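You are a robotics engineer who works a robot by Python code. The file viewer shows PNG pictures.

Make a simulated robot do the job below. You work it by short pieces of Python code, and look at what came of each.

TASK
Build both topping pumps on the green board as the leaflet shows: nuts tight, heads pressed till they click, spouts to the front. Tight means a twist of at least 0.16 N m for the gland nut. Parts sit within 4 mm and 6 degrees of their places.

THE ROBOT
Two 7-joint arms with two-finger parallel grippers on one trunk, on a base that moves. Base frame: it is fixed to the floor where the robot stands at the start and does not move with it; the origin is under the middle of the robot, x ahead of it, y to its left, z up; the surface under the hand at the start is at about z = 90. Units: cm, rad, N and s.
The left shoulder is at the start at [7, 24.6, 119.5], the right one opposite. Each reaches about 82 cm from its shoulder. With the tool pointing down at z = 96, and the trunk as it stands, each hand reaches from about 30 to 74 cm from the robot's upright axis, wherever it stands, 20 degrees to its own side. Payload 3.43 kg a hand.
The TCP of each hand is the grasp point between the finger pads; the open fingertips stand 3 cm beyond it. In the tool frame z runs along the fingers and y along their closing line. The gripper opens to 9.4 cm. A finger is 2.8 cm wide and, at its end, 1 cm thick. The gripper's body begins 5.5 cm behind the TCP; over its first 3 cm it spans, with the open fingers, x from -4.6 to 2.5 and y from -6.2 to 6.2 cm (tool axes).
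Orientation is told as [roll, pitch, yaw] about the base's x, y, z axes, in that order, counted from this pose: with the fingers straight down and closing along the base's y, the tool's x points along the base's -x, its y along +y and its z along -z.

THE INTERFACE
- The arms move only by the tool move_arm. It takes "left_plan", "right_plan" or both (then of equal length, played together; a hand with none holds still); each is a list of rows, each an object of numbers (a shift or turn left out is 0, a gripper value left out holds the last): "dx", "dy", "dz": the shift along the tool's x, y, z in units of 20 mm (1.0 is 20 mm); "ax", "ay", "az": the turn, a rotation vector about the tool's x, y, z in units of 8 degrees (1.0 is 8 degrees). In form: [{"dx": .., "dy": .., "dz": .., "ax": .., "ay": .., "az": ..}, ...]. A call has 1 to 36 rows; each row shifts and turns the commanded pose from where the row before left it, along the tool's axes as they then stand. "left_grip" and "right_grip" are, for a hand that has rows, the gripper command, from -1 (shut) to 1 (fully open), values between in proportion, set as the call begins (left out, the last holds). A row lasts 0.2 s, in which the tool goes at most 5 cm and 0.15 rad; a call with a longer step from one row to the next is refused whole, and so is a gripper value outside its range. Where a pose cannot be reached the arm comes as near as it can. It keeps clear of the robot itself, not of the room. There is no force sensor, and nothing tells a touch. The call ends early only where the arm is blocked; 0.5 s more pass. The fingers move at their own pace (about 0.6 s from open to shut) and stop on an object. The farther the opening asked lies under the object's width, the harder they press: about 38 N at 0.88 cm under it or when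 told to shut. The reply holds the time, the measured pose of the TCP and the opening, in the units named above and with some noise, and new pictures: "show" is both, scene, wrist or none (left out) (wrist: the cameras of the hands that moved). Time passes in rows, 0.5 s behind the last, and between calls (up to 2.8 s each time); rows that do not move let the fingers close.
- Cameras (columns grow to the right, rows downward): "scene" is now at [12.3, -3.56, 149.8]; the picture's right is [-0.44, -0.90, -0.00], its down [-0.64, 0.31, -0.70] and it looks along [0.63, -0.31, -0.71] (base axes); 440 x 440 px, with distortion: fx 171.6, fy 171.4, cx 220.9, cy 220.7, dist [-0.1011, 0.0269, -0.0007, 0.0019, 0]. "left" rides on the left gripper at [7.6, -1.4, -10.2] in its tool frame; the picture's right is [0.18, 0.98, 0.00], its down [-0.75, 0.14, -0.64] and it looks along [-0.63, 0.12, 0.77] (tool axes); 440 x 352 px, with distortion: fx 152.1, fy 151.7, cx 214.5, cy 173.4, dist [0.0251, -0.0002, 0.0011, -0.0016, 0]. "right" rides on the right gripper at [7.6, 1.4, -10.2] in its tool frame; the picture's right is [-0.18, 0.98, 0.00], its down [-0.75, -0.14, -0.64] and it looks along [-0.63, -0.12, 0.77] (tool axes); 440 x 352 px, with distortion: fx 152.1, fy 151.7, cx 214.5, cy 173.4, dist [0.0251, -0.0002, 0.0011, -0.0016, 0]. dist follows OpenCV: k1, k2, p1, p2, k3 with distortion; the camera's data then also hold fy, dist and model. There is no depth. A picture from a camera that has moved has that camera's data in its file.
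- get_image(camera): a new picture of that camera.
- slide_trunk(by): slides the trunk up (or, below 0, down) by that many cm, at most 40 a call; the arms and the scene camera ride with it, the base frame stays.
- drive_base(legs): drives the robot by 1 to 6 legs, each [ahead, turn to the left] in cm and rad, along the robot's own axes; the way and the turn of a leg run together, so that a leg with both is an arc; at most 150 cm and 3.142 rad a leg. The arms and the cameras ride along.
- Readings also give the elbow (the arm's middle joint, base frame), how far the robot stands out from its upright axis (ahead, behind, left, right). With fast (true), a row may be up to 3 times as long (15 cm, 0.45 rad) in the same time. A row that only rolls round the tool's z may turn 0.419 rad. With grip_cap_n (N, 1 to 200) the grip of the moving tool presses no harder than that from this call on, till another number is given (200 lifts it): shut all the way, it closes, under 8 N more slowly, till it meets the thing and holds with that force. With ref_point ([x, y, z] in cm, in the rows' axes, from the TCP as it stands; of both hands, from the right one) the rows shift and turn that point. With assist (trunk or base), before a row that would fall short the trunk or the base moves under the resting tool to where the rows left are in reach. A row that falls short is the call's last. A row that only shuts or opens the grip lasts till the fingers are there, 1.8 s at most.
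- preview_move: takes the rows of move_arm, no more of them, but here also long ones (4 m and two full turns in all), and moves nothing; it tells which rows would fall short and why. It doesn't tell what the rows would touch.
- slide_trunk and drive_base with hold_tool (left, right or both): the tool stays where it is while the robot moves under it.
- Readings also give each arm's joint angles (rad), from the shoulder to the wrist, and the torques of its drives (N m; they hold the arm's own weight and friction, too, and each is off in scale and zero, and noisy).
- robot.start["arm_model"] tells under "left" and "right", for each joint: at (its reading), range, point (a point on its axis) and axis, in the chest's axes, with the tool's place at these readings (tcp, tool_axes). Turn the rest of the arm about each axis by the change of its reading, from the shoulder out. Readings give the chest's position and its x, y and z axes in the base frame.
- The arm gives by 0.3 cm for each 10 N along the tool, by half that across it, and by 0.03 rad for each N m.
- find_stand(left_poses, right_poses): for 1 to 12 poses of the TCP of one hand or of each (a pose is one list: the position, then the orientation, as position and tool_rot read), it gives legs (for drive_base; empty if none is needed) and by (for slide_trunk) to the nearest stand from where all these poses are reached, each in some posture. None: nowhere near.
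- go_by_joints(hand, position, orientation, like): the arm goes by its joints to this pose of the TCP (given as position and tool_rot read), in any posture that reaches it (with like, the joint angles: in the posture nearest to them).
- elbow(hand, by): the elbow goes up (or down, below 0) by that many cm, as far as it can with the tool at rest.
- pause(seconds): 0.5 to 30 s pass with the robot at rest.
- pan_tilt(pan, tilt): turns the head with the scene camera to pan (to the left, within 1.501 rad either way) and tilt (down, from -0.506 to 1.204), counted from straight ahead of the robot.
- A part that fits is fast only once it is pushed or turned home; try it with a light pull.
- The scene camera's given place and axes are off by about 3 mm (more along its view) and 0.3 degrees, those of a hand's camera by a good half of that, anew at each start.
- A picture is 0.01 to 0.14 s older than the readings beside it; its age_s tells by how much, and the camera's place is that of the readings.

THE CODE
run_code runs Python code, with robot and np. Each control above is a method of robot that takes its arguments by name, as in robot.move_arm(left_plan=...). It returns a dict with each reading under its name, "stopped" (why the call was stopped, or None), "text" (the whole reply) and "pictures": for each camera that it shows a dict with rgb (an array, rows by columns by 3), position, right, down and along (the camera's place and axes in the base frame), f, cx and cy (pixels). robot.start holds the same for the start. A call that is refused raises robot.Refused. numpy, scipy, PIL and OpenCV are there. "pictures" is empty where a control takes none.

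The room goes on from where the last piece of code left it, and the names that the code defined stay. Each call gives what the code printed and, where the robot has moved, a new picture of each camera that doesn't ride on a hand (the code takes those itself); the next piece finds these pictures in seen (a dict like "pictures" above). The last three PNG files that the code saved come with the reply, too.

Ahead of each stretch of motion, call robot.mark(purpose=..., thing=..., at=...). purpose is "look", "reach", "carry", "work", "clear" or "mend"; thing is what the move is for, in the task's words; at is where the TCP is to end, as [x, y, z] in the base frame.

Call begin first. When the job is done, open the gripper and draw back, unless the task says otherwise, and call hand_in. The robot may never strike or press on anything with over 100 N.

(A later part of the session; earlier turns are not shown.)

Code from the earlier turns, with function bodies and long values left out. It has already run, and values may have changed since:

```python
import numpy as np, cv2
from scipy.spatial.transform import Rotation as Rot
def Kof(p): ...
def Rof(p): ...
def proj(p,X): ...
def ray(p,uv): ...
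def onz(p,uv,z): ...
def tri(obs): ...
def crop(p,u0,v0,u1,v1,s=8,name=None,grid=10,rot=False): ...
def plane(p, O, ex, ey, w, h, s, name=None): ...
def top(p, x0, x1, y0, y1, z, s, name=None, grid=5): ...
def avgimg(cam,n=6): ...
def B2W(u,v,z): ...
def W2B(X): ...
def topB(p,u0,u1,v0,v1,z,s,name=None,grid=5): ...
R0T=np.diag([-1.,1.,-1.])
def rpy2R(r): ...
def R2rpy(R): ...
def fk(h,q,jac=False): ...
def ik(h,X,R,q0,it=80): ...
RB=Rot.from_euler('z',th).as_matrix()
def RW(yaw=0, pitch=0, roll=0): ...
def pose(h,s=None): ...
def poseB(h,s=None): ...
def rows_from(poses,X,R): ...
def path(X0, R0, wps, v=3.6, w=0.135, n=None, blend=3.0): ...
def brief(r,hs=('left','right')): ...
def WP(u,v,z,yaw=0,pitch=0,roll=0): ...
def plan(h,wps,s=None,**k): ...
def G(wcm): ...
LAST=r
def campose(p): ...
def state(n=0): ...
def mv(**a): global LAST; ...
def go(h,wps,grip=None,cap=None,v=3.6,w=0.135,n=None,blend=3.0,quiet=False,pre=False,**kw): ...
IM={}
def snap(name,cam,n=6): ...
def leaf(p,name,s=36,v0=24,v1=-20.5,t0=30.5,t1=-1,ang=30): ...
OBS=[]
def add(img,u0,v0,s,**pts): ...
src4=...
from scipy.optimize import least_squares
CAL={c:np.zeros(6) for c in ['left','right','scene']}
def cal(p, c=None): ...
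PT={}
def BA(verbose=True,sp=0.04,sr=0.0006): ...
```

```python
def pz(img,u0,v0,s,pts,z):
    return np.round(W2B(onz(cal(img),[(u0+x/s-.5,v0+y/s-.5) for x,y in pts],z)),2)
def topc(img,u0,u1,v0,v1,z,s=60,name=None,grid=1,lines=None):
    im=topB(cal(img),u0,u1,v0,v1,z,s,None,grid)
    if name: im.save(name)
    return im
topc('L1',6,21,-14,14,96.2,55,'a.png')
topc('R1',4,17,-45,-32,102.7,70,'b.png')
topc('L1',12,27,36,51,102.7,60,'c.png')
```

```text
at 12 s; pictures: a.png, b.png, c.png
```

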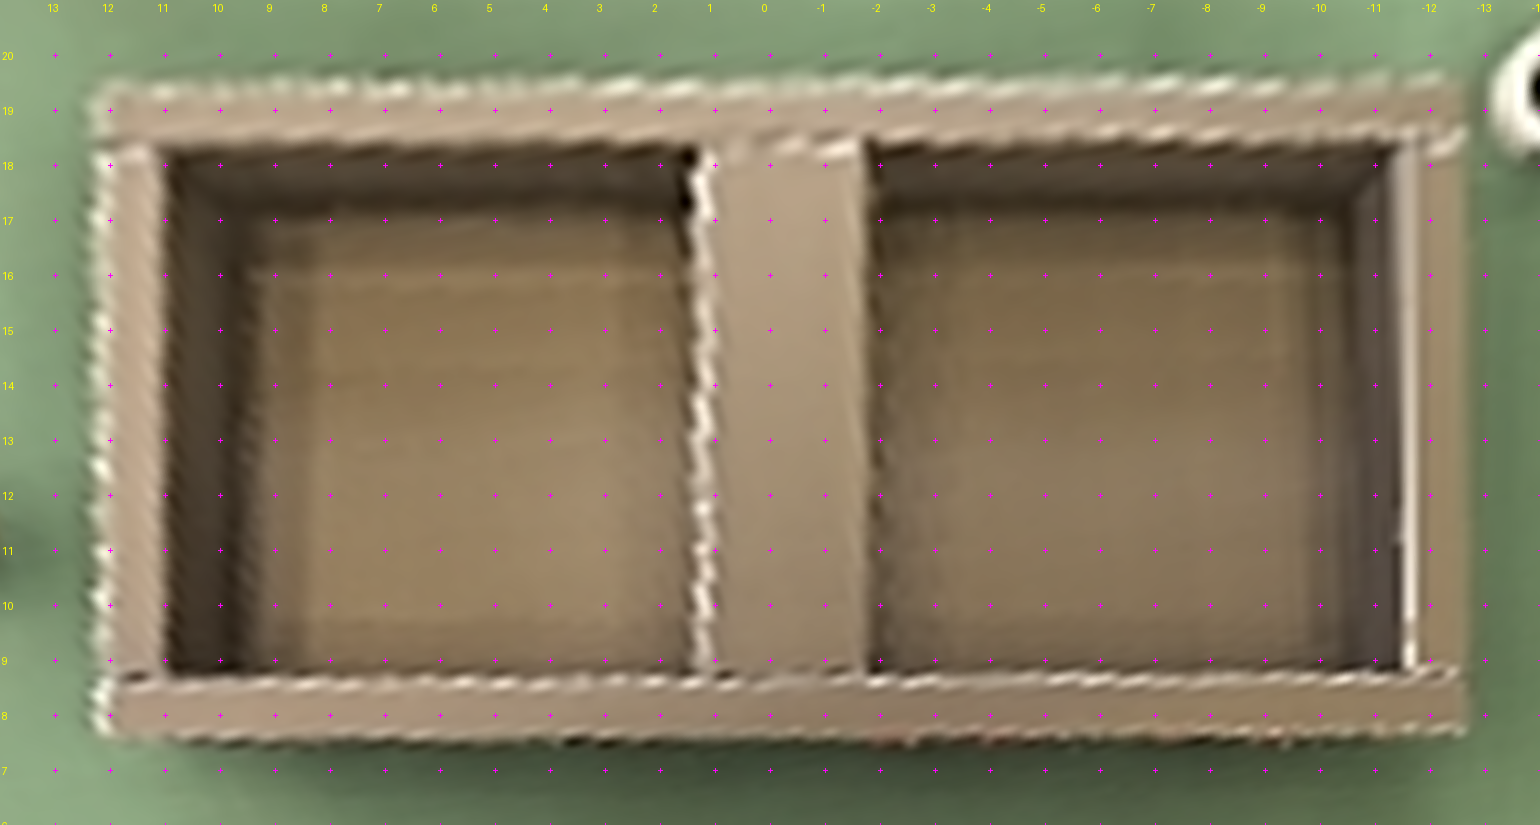

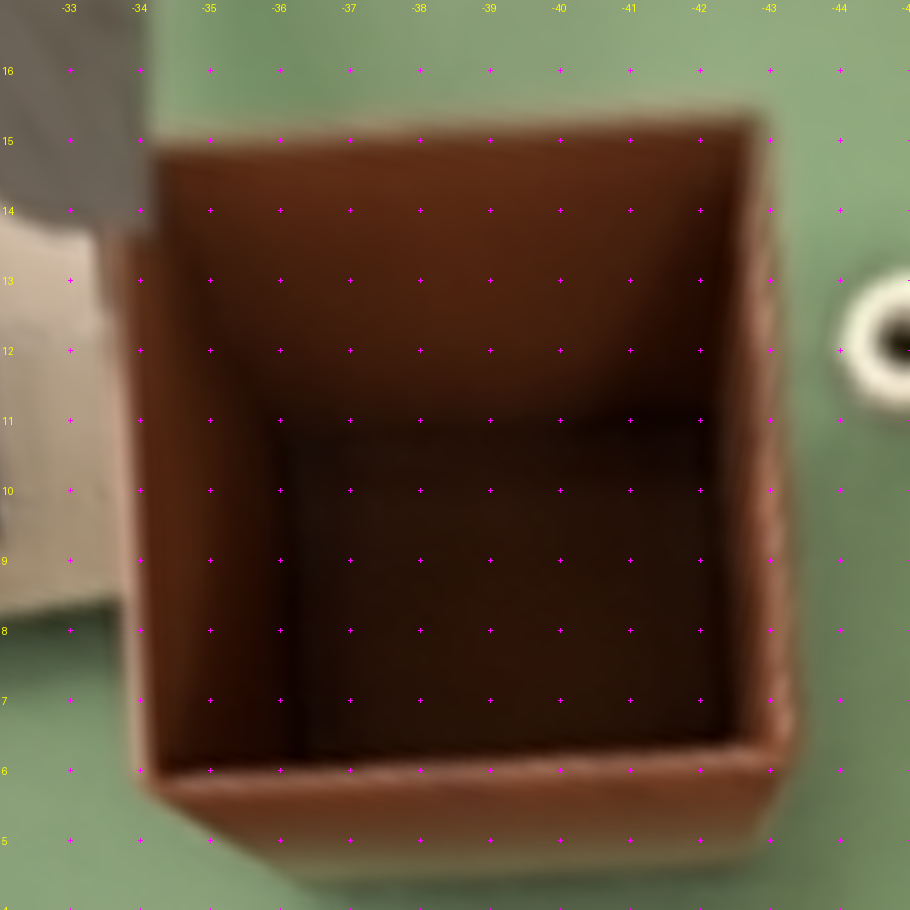

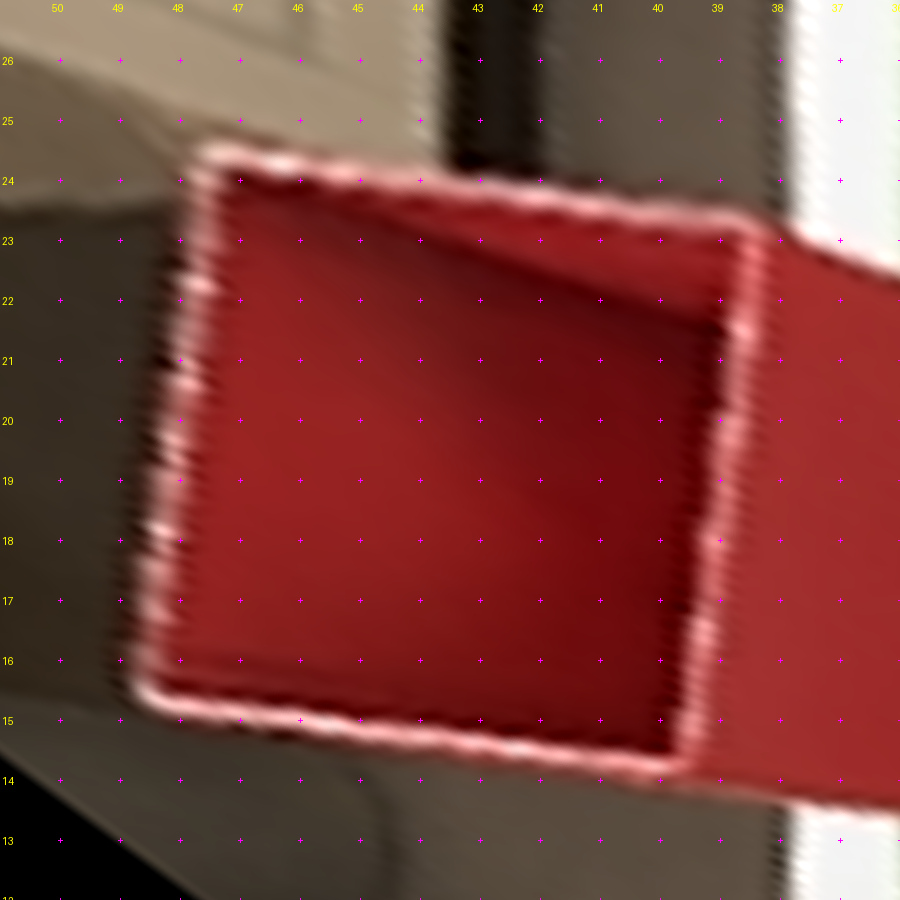

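```python
robot.mark(purpose="reach",thing="red strawberry jar",at=B2W(19.9,48,102.4).tolist())
go('left',[WP(25,20,114,-3,15),WP(19.9,48,109,-7.3,0)],grip=G(3.6),blend=8)
p=snap('L4','left'); snap('S2','scene')
crop(p,0,0,440,240,4,'a.png',grid=20)
topc('L4',12,27,36,51,102.7,60,'b.png')
```

```text
left [ 19.78  47.75 108.69] [-7.03 -0.07 -0.11] w 3.56 q [ 2.44  1.11  0.63  1.46 -0.64 -1.81  0.6 ]
at 16 s; pictures: scene, a.png, b.png
```

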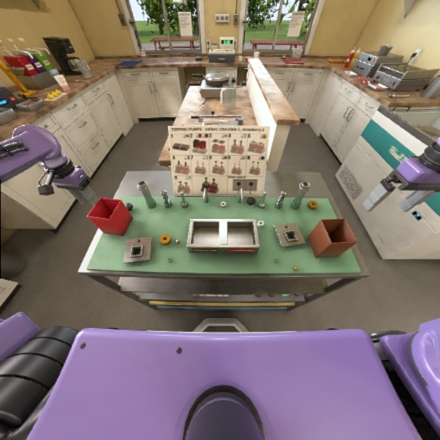

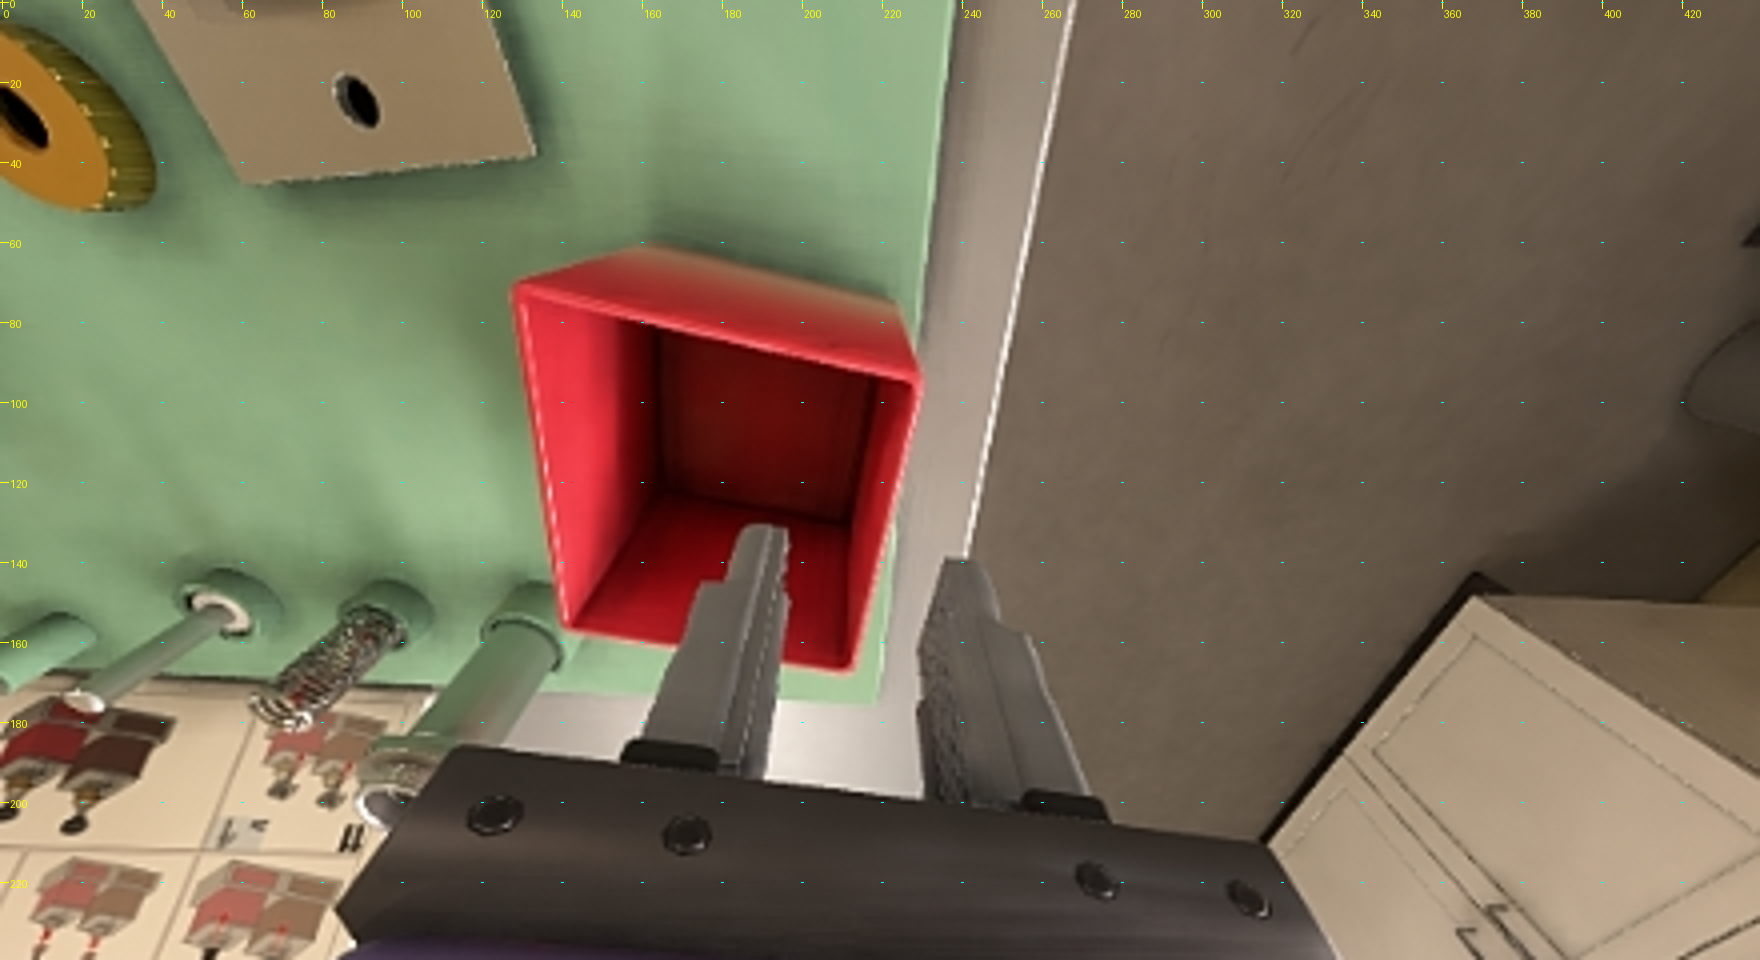

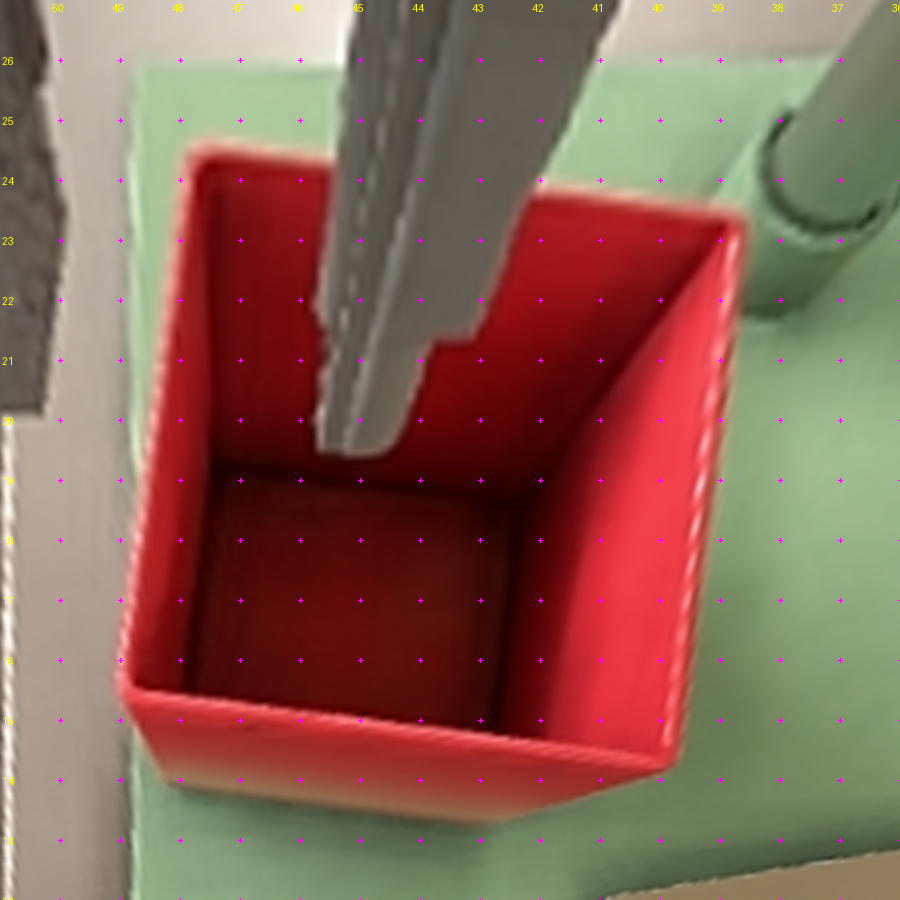

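```python
def T4(X,R): T=np.eye(4); T[:3,:3]=R; T[:3,3]=X; return T
def showT(T):
    e=Rot.from_matrix(RB.T@T[:3,:3]@R0T).as_euler('zxy',degrees=True); return np.round(W2B(T[:3,3]),2),np.round([e[0],-e[2],e[1]],2)
Ms=[T4(*pose('left',IM[k]['read'])) for k in ['L1','L2','L3','L4']]
Ts=[T4(*WP(36,2,117.5,0,66)),T4(*WP(36,1,111,0,40)),T4(*WP(19.9,48,109,-7.3,0))]
C=Ms[0]
for k in range(3):
    C=C@np.linalg.inv(Ms[k])@Ts[k]; print('cmd',showT(C),'meas',showT(Ms[k+1]))
for k in IM:
    p=IM[k]
    if p['cam']!='scene':
        X,R=pose(p['cam'],p['read']); c,Rc=campose(p)
        print(k,np.round(R.T@(c-X),3),np.round(np.degrees(Rot.from_matrix(R.T@Rc).as_rotvec()),2))
print(LAST['text'])
print([np.round(robot.get_image(camera='left')['pictures']['left']['position'],2) for i in range(6)])
```

```text
cmd (array([ 36. ,   2. , 117.5]), array([ 0., 66.,  0.])) meas (array([ 35.83,   2.01, 117.62]), array([3.0e-02, 6.6e+01, 7.0e-02]))
cmd (array([ 36.17,   0.99, 110.88]), array([-0.06, 40.  , -0.05])) meas (array([ 36.12,   1.  , 110.85]), array([-0.34, 39.99, -0.05]))
cmd (array([ 19.77,  47.92, 108.89]), array([-7.08,  0.  , -0.18])) meas (array([ 19.78,  47.75, 108.69]), array([-7.03, -0.07, -0.11]))
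L0 [  7.698  -1.548 -10.21 ] [-33.25 -27.53  75.9 ]
R0 [  7.859   1.448 -10.161] [-29.04 -34.95  96.11]
L1 [  7.575  -1.537 -10.198] [-33.14 -27.63  75.95]
R1 [  7.847   1.404 -10.159] [-29.04 -34.85  96.09]
L2 [ 7.564 -1.313 -9.984] [-33.23 -27.66  75.98]
L3 [  7.537  -1.521 -10.244] [-33.21 -27.61  76.02]
L4 [  7.621  -1.378 -10.23 ] [-33.39 -27.67  75.88]
time_s: 16.0
left_position: [77.72, 12.41, 108.69]
left_tool_rot: [-0.002, 0.001, -0.381]
left_gripper_width: 3.56
left_joint angles: [2.442, 1.107, 0.634, 1.457, -0.642, -1.806, 0.595]
left_joint torques: [14.1, -6.91, 6.91, -2.15, -0.1, -0.09, 0.19]
left_elbow: [46.1, 23.15, 129.34]
right_position: [44.2, -72.05, 119.65]
right_tool_rot: [-0.001, -0.001, -0.248]
right_gripper_width: 9.4
right_joint angles: [2.96, -0.115, -0.63, 1.857, 0.623, -1.435, -0.276]
right_joint torques: [5.93, -5.64, -1.63, -7.65, -0.02, -0.12, -0.14]
right_elbow: [24.67, -46.36, 147.67]
left joints allow a turn about the tool's z of: [3.84, -3.491]
trunk travel left (down, up): [-77.5, 6.5]
robot x, y, heading: [15.86, -20.21, -0.249]
stands out: [57.6, 27.2, 56.8, 49.3]
chest position: [16.04, -20.33, 119.59]
chest axes: [[0.9693, -0.246, -0.0002], [0.246, 0.9693, 0.0003], [0.0001, -0.0003, 1.0]]
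head pan, tilt: [-0.002, 0.949]
[array([ 70.15,  13.98, 118.93]), array([ 70.15,  13.98, 118.93]), array([ 70.15,  13.98, 118.93]), array([ 70.15,  13.98, 118.93]), array([ 70.15,  13.98, 118.93]), array([ 70.15,  13.98, 118.93])]
at 16 s; pictures: none, as the robot has not moved
```

```python
src5=r'''
LOG=[]
def integ(T,rows):
    T=T.copy()
    for r in rows:
        T[:3,3]+=T[:3,:3]@np.array([r.get('dx',0),r.get('dy',0),r.get('dz',0)])*2
        T[:3,:3]=T[:3,:3]@Rot.from_rotvec(np.radians(8)*np.array([r.get('ax',0),r.get('ay',0),r.get('az',0)])).as_matrix()
    return T
def mv(**a):
    global LAST
    r=robot.move_arm(**a); LAST=r
    for h in ['left','right']:
        if a.get(h+'_plan'):
            CMD[h]=integ(CMD[h],a[h+'_plan'])
            if r.get('stopped'): CMD[h]=T4(*pose(h,r))
    LOG.append((dict((k,v) for k,v in a.items() if 'plan' not in k),{h:CMD[h].copy() for h in CMD},{k:v for k,v in r.items() if k!='pictures'}))
    return r
def err(h,r=None):
    X,R=pose(h,r); return RB.T@(X-CMD[h][:3,3]),np.degrees(RB.T@Rot.from_matrix(R@CMD[h][:3,:3].T).as_rotvec())
def brief(r,hs=('left','right')):
    for h in hs:
        e=err(h,r)
        print(h,*poseB(h,r),'w',np.round(r[h+'_gripper_width'],2),'| meas-cmd',np.round(e[0],2),np.round(e[1],2),'| q',np.round(r[h+'_joint angles'],2))
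    if r.get('stopped'): print('STOPPED',r['stopped'])
def plan(h,wps,bias=None,**k):
    X,R=CMD[h][:3,3],CMD[h][:3,:3]
    if bias is not None: wps=[(a-RB@np.array(bias,float),b) for a,b in wps]
    return rows_from(path(X,R,wps,**k),X,R)
def go(h,wps,grip=None,cap=None,v=3.6,w=0.135,n=None,blend=3.0,quiet=False,pre=False,bias=None,hold=0,**kw):
    rows=plan(h,wps,bias=bias,v=v,w=w,n=n,blend=blend)+[dict(dx=0.)]*hold
    if pre:
        r=robot.preview_move(**{h+'_plan':rows[:36]}); print(len(rows),r['text']); return r
    for i in range(0,len(rows),36):
        a={h+'_plan':rows[i:i+36]}
        if grip is not None: a[h+'_grip']=grip
        if cap is not None: a['grip_cap_n']=cap
        r=mv(**a,**kw)
        if r.get('stopped'): print(r['text']); break
    if not quiet: brief(r,(h,))
    return r
def grip(h,g,cap=None,**kw):
    a={h+'_plan':[dict(dx=0.)],h+'_grip':g}
    if cap is not None: a['grip_cap_n']=cap
    r=mv(**a,**kw); brief(r,(h,)); return r
def cmdB(h): return showT(CMD[h])
def camtcp(name):
    # TCP pose as implied by the (given) camera pose of a picture
    p=IM[name]; c,Rc=campose(p); t,Rm=MNT[p['cam']]
    R=Rc@Rm.T; return showT(T4(c-R@t,R))
'''
open('lib5.py','w').write(src5); exec(src5)
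np.set_printoptions(suppress=True,linewidth=200)
CMD={'left':C.copy(),'right':T4(*pose('right',LAST))}
MNT={}
for h in ['left','right']:
    ts=[];rs=[]
    for k,p in IM.items():
        if p['cam']==h and k!='L2':
            X,R=pose(h,p['read']); c,Rc=campose(p); ts.append(R.T@(c-X)); rs.append(R.T@Rc)
    MNT[h]=(np.mean(ts,0),Rot.from_matrix(rs).mean().as_matrix())
crop(IM['L4'],110,50,250,180,10,'a.png')
crop(IM['L4'],0,0,150,200,7,'b.png')
```

```text
at 16 s; pictures: a.png, b.png
```

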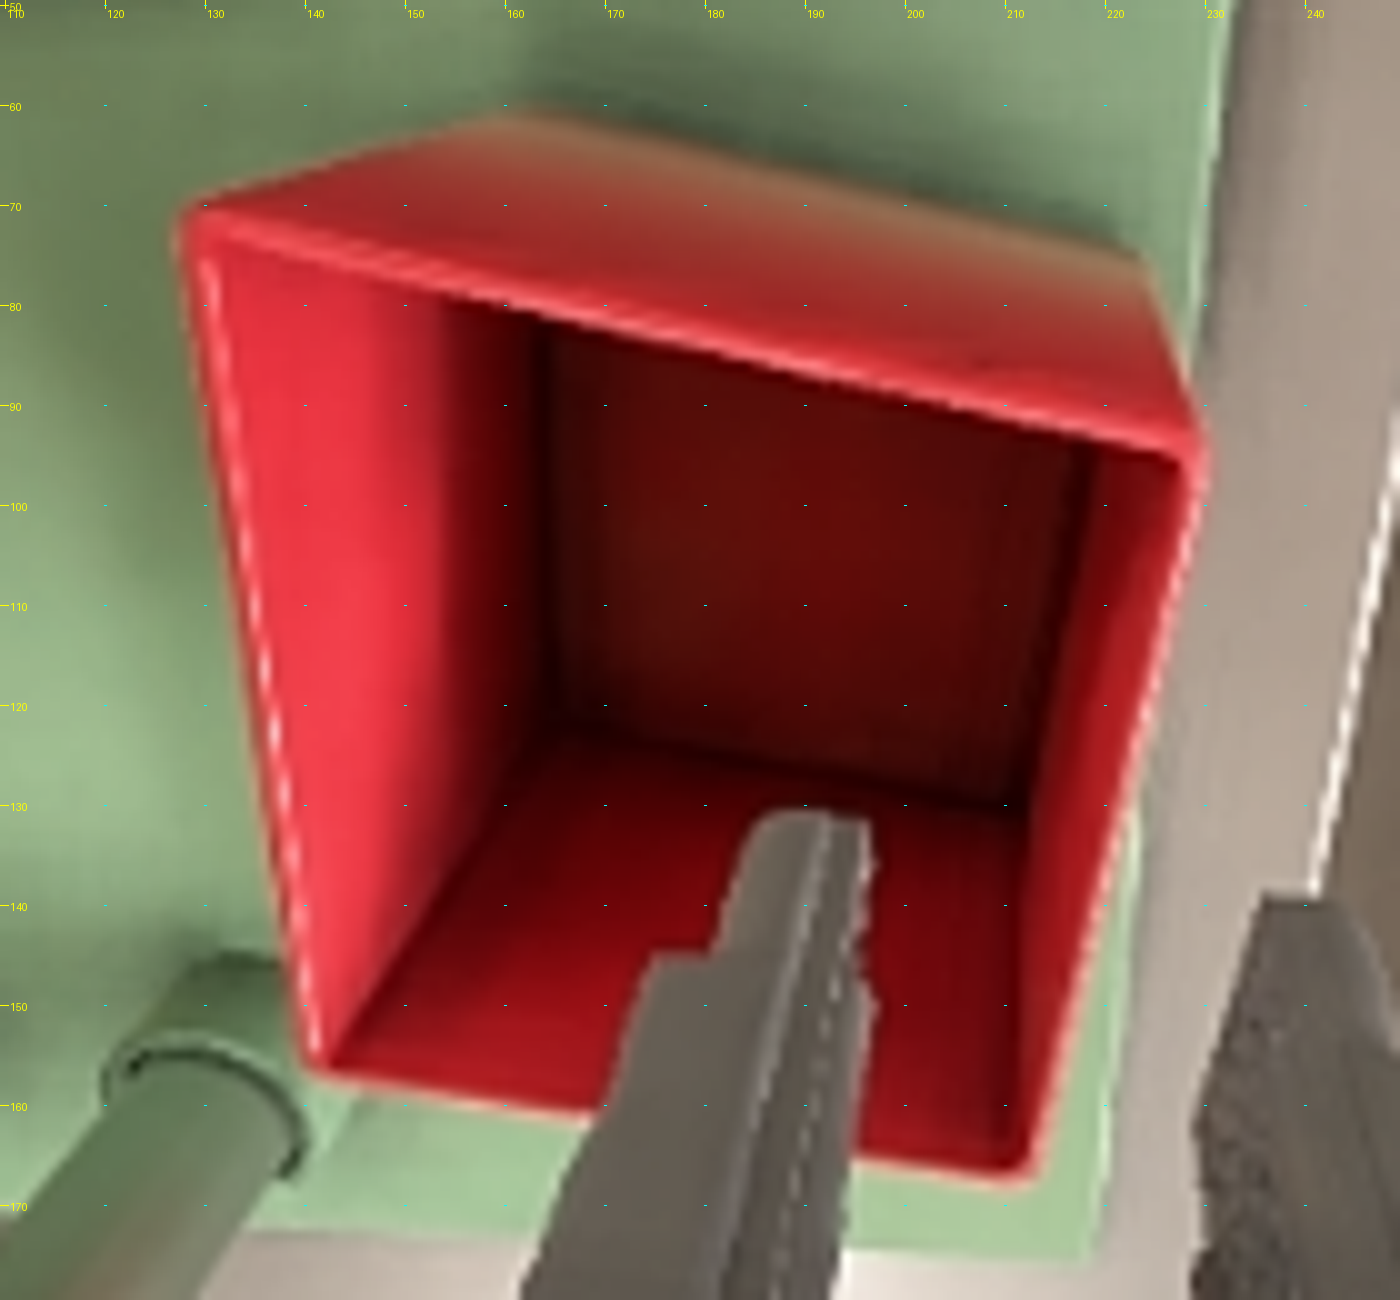

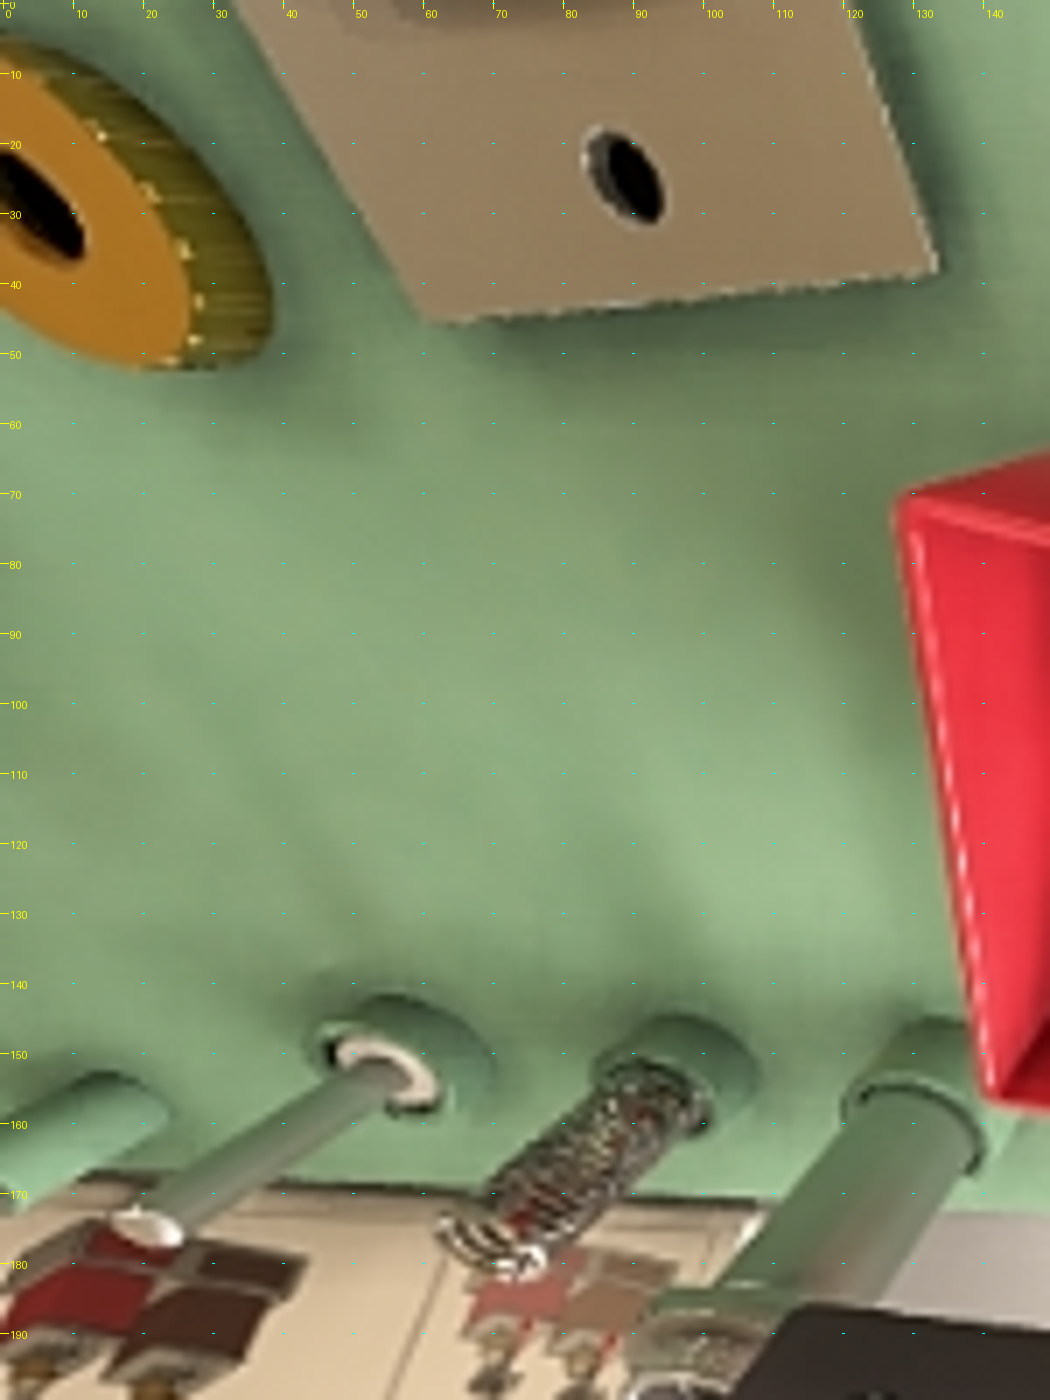

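```python
add('L4',110,50,10,redFR=(174,208),redFL=(1210,432),redBL=(1030,1193),redBR=(306,1079),redbFR=(525,108),boardBL=(1093,1260))
add('L4',0,0,7,lidL_BR=(428,323),lidL_BL=(941,271),lidL_h=(625,177))
crop(IM['L1'],100,110,330,240,7,'a.png')
crop(IM['R1'],90,110,330,240,7,'b.png')
```

```text
at 16 s; pictures: a.png, b.png
```

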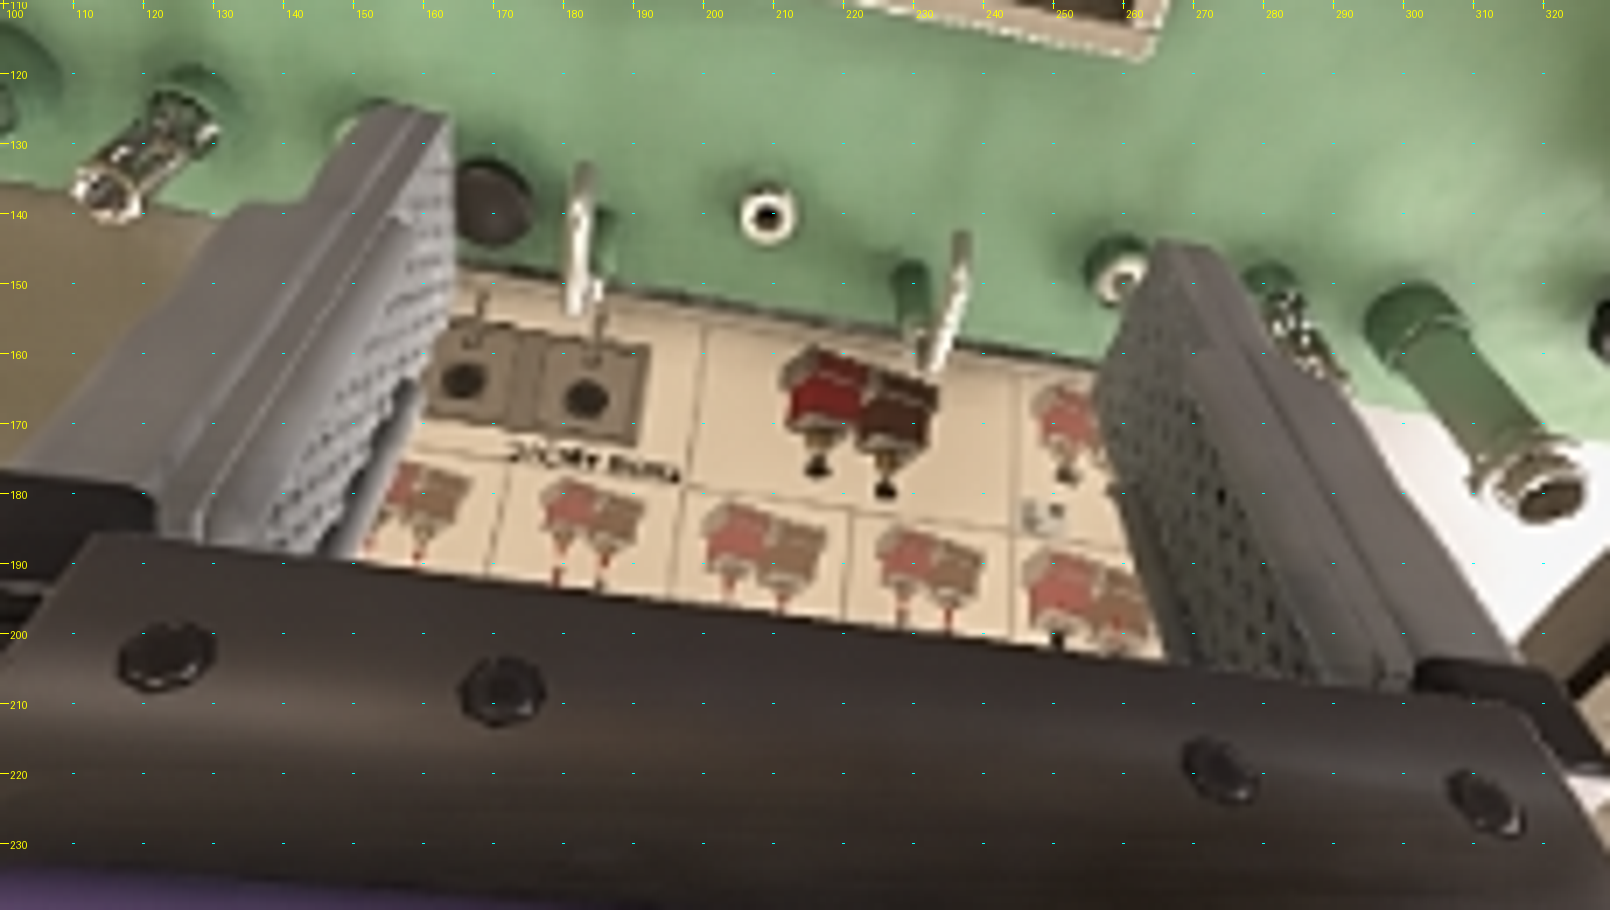

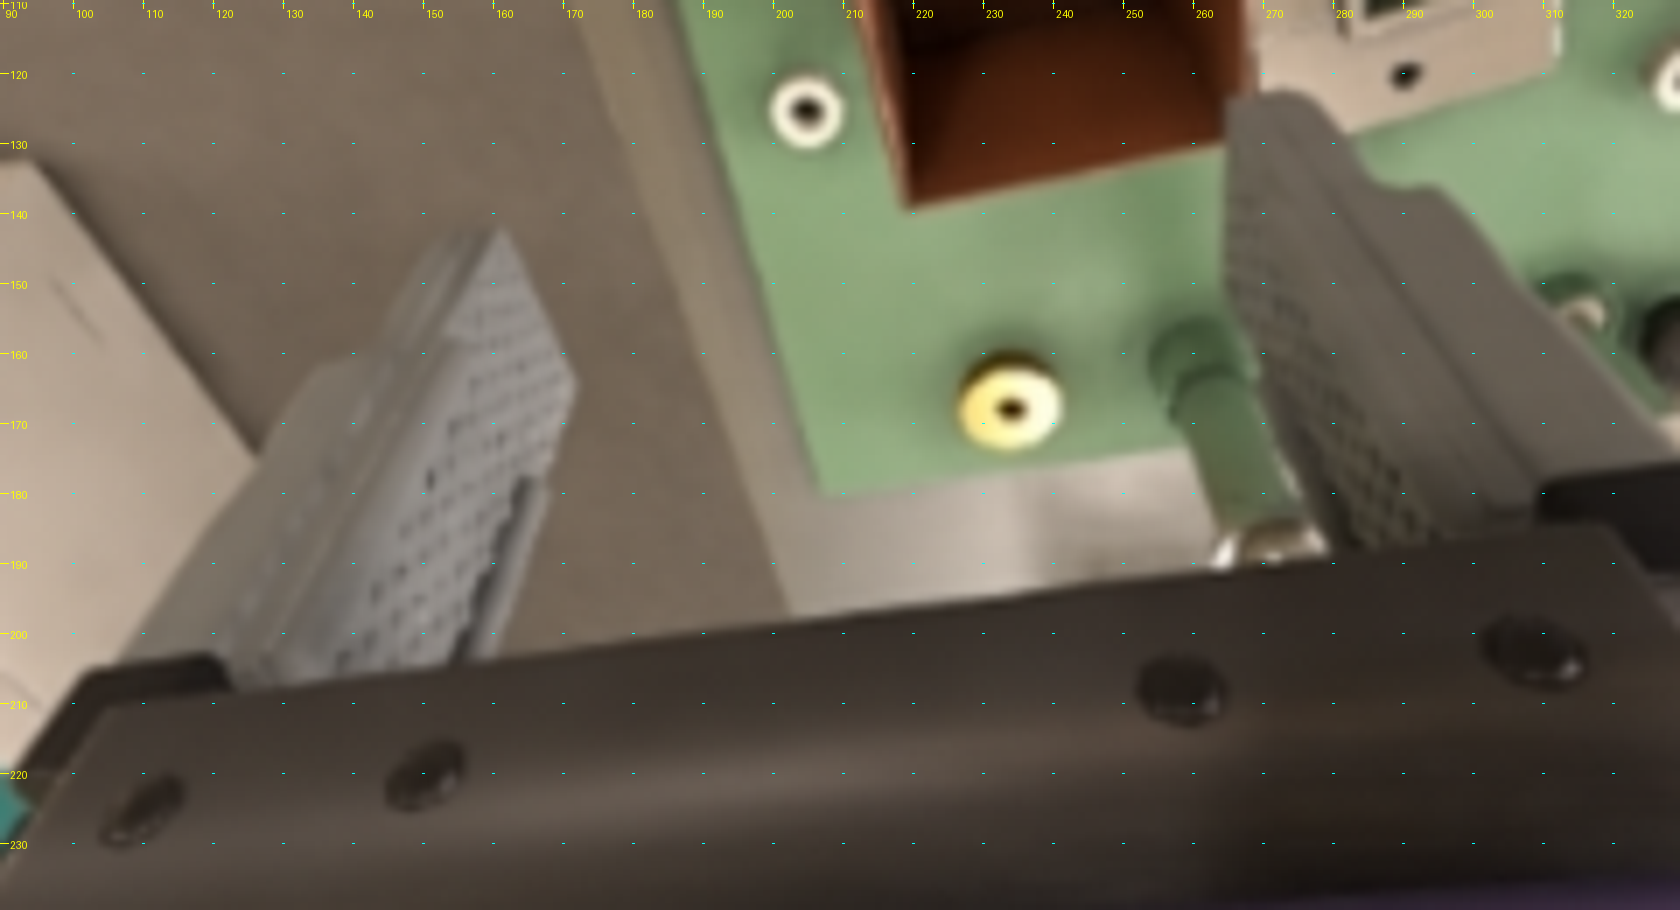

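```python
def px(u0,v0,s,x,y): return (u0+x/s-.5,v0+y/s-.5)
TOBS=[]
for k,xy in dict(s1=(167,656),s2=(502,691),s3=(1219,770),s4=(1486,802),fm=(450,115),fp=(1155,239),rp=(1092,385),rm=(453,270)).items(): TOBS.append(('left',k,9.39,px(100,110,7,*xy)))
for k,xy in dict(s1=(143,811),s2=(426,776),s3=(1182,690),s4=(1534,652),fm=(503,226),fp=(1226,97),rm=(580,381),rp=(1221,262)).items(): TOBS.append(('right',k,9.4,px(90,110,7,*xy)))
for k,xy in dict(fm=(869,820),fp=(1264,893),rp=(1190,1135)).items(): TOBS.append(('left',k,3.56,px(110,50,10,*xy)))
src4b=r'''
def toolcam(h,c=None):
    p=dict(IM['L1' if h=='left' else 'R1']); p.pop('adj',None)
    p['position']=MNT[h][0]; p['right'],p['down'],p['along']=MNT[h][1].T
    return cal(p,c)
def toolpt(k,w,g):
    xs,zs,a,b,xf,xr,zt,dw=g
    return {'s1':(xs,-a,zs),'s2':(xs,-b,zs),'s3':(xs,b,zs),'s4':(xs,a,zs),'fm':(xf,-w/2-dw,zt),'fp':(xf,w/2+dw,zt),'rm':(xr,-w/2-dw,zt),'rp':(xr,w/2+dw,zt)}[k]
def BA(verbose=True,sp=0.04,sr=0.0006):
    global GEO
    cnt={}
    for i,k,uv in OBS: cnt.setdefault(k,[]).append((i,uv))
    names=[k for k in cnt if len(cnt[k])>=2]
    imgs=sorted({i for i,k,uv in OBS if k in names})
    for i in imgs: IM[i].pop('adj',None)
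    X0=np.array([tri([(cal(i),uv) for i,uv in cnt[k]])[0] for k in names])
    by={i:([names.index(k) for j,k,uv in OBS if j==i and k in names],np.array([uv for j,k,uv in OBS if j==i and k in names])) for i in imgs}
    cams=['left','right','scene']; ni=len(imgs); o0=26
    def tres(C,g):
        o=[]
        for n,h in enumerate(cams[:2]):
            ob=[t for t in TOBS if t[0]==h]
            o.append(proj(toolcam(h,C[n]),[toolpt(t[1],t[2],g) for t in ob])-np.array([t[3] for t in ob]))
        return np.concatenate(o)
    def res(x):
        C=x[:18].reshape(3,6); g=x[18:26]; A=x[o0:o0+6*ni].reshape(-1,6); X=x[o0+6*ni:].reshape(-1,3); o=[]
        for n,i in enumerate(imgs):
            p=dict(IM[i]); p['adj']=A[n]
            q=cal(p,C[cams.index(p['cam'])]); o.append(((proj(q,X[by[i][0]])-by[i][1])/0.3).ravel())
        o.append((C/np.array([[.2]*3+[.003]*3]*2+[[.3]*3+[.005]*3])).ravel())
        o.append((A/np.array([sp]*3+[sr]*3)).ravel())
        o.append(tres(C,g).ravel()/0.4); o.append([(g[6]-3)/.08,(g[4]+g[5])/.15,g[7]/.05])
        return np.concatenate(o)
    x0=np.r_[np.concatenate([CAL[c] for c in cams]),GEO,np.zeros(6*ni),X0.ravel()]
    s=least_squares(res,x0,loss='soft_l1',f_scale=2.0,x_scale='jac',max_nfev=30)
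    x=s.x; cov=np.linalg.inv(s.jac.T@s.jac); sd=np.sqrt(np.diag(cov)); GEO=x[18:26]
    for n,c in enumerate(cams):
        CAL[c]=x[6*n:6*n+6]; print(c,np.round(CAL[c][:3],3),np.round(np.degrees(CAL[c][3:]),3),'sd',np.round(sd[6*n:6*n+3],3),np.round(np.degrees(sd[6*n+3:6*n+6]),3),np.round(toolcam(c)['position'],2) if c!='scene' else '')
    print('geo',np.round(GEO,2),'tool res',np.round(np.linalg.norm(tres(x[:18].reshape(3,6),GEO),axis=1),1))
    for n,i in enumerate(imgs): IM[i]['adj']=x[o0+6*n:o0+6+6*n]
    X=x[o0+6*ni:].reshape(-1,3)
    for n,k in enumerate(names):
        PT[k]=W2B(X[n]); e=[np.linalg.norm(proj(cal(i),X[n])[0]-uv) for i,uv in cnt[k]]
        if verbose is True or (verbose and any(k.startswith(v) for v in verbose)): print(k,np.round(PT[k],2),'sd',np.round(sd[o0+6*ni+3*n:o0+3+6*ni+3*n],2),' '.join('%s:%.1f'%(i,ee) for (i,uv),ee in zip(cnt[k],e)))
'''
open('lib4b.py','w').write(src4b); exec(src4b)
GEO=np.array([2.2,-6.3,4.3,2.4,1,-1,3,0.])
BA(['red','rail','board','br','lidL'])
```

```text
left [ 0.086  0.022 -0.017] [-0.112  0.195 -0.044] sd [0.023 0.074 0.104] [0.098 0.063 0.053] [  7.62  -1.41 -10.25]
right [0.075 0.307 0.406] [-0.164 -0.016  0.049] sd [0.024 0.075 0.103] [0.104 0.061 0.056] [  7.35   1.41 -10.05]
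scene [ 0.028 -0.178 -0.057] [ 0.017 -0.008 -0.16 ] sd [0.138 0.163 0.115] [0.133 0.096 0.062] 
geo [ 2.46 -6.52  3.92  2.16  1.34 -1.24  2.99  0.09] tool res [0.1 0.  0.2 0.2 0.3 0.2 0.3 2.1 0.2 0.3 2.8 0.1 0.1 0.2 0.2 0.5 0.4 0.8 1.9]
railFR [  7.91 -12.43  96.07] sd [0.09 0.05 0.12] L1:0.1 R1:0.3 S1:0.4 L0:0.0 R0:0.1 S0:0.6
railFL [ 7.87 12.54 96.08] sd [0.1  0.06 0.15] L1:0.1 S1:0.6 L0:0.2 R0:0.1
railBL [19.75 12.61 96.19] sd [0.15 0.08 0.24] L1:0.2 S1:0.1 S0:0.3
railBR [ 19.78 -12.41  96.21] sd [0.11 0.06 0.13] L1:0.5 R1:0.2 S1:0.2 L0:1.2 R0:0.2
lidL_FR [ 4.23 25.91 92.47] sd [0.1  0.07 0.15] L1:0.3 S1:0.1 L0:0.4 R0:0.3 S0:0.3
lidL_FL [ 2.71 35.61 92.44] sd [0.1  0.09 0.15] L1:0.1 S1:0.2 L0:0.5 R0:0.1 S0:0.3
lidL_BL [12.27 37.24 92.66] sd [0.09 0.06 0.13] L1:0.2 S1:0.5 L0:1.0 L4:0.2
lidL_BR [13.81 27.63 92.53] sd [0.09 0.06 0.12] L1:0.2 S1:0.4 L0:0.9 R0:0.9 S0:0.4 L4:0.2
lidL_h [11.53 32.09 92.54] sd [0.09 0.06 0.12] L1:0.2 S1:0.3 L0:0.4 R0:0.3 S0:0.2 L4:0.1
redFR [ 14.34  39.93 102.77] sd [0.09 0.05 0.12] L1:0.1 S1:0.4 L0:0.7 L4:0.0
redFL [ 15.47  49.2  102.67] sd [0.09 0.05 0.14] L1:0.3 S1:0.2 L0:0.3 S0:0.2 L4:0.2
redBL [ 24.81  47.99 102.78] sd [0.11 0.06 0.14] L1:0.2 S1:0.5 L4:0.1
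redBR [ 23.68  38.67 102.63] sd [0.09 0.06 0.12] L1:0.4 S1:0.4 L4:0.1
redbFR [14.38 39.99 91.31] sd [0.09 0.06 0.13] L1:0.3 S1:0.5 L0:0.3 R0:0.7 L4:0.2
redbBR [23.42 38.71 91.49] sd [0.21 0.2  0.26] L1:0.3 S1:0.0 R0:0.3
boardBL [36.01 50.05 91.09] sd [0.15 0.09 0.19] L1:0.2 L4:0.1
boardBR [ 36.5  -49.98  91.  ] sd [0.16 0.18 0.21] L1:0.1 R1:0.1 S1:0.1
brBL [ 15.32 -33.76 102.43] sd [0.1  0.22 0.25] L1:0.0 S1:0.0
brbBL [ 15.24 -33.7   90.98] sd [0.11 0.25 0.36] L1:0.1 S1:0.3
brFR [  6.34 -43.18 102.65] sd [0.09 0.08 0.15] R1:0.3 S1:0.2 R0:0.5 S0:0.1
brFL [  5.97 -33.84 102.64] sd [0.09 0.06 0.14] R1:0.0 S1:0.8 R0:0.3
brBR [ 15.78 -42.79 102.58] sd [0.11 0.09 0.16] R1:0.1 S1:0.2 R0:0.2
brbFL [  5.95 -34.04  91.43] sd [0.1  0.07 0.17] R1:0.2 S1:0.3 R0:0.2 S0:0.4
boardFR [  0.45 -49.97  90.95] sd [0.1  0.1  0.18] R1:0.1 S1:0.1 R0:0.0 S0:0.5
boardFL [ 0.07 49.69 91.14] sd [0.26 0.22 0.37] S1:0.0 S0:0.0
at 16 s; pictures: none, as the robot has not moved
```

```python
print(camtcp('L4'),cmdB('left'))
def chk(h):
    p=LAST['pictures'].get(h)
    if p is not None:
        X,R=pose(h); c,Rc=campose(p); print('same-reply mount',np.round(R.T@(c-X),3),np.round(np.degrees(Rot.from_matrix(R.T@Rc).as_rotvec()),2))
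go('left',[WP(20.12,48.45,102.4,-7.2)],bias=(0,-.1,-.15),v=2.5,show='wrist'); chk('left')
grip('left',-1,cap=25,show='wrist'); chk('left')
p=snap('L5','left'); print(camtcp('L5'))
crop(p,0,0,440,240,4,'a.png',grid=20)
```

```text
(array([ 19.8 ,  47.88, 108.72]), array([-6.99,  0.06, -0.07])) (array([ 19.77,  47.92, 108.89]), array([-7.08,  0.  , -0.18]))
left [ 19.99  48.61 102.42] [-6.97  0.14 -0.31] w 3.56 | meas-cmd [-0.13  0.06 -0.13] [-0.31 -0.14  0.23] | q [ 2.33  1.12  0.61  1.46 -0.74 -1.62  0.5 ]
same-reply mount [  7.483  -1.459 -10.365] [-33.26 -27.51  75.97]
left [ 19.95  48.62 102.38] [-7.09  0.11 -0.01] w 0.71 | meas-cmd [-0.17  0.07 -0.17] [-0.01 -0.11  0.11] | q [ 2.33  1.12  0.6   1.46 -0.75 -1.62  0.5 ]
same-reply mount [  7.362  -1.446 -10.345] [-33.18 -27.43  75.82]
(array([ 20.17,  48.66, 102.49]), array([-6.92, -0.03,  0.01]))
at 19 s; pictures: scene, a.png
```

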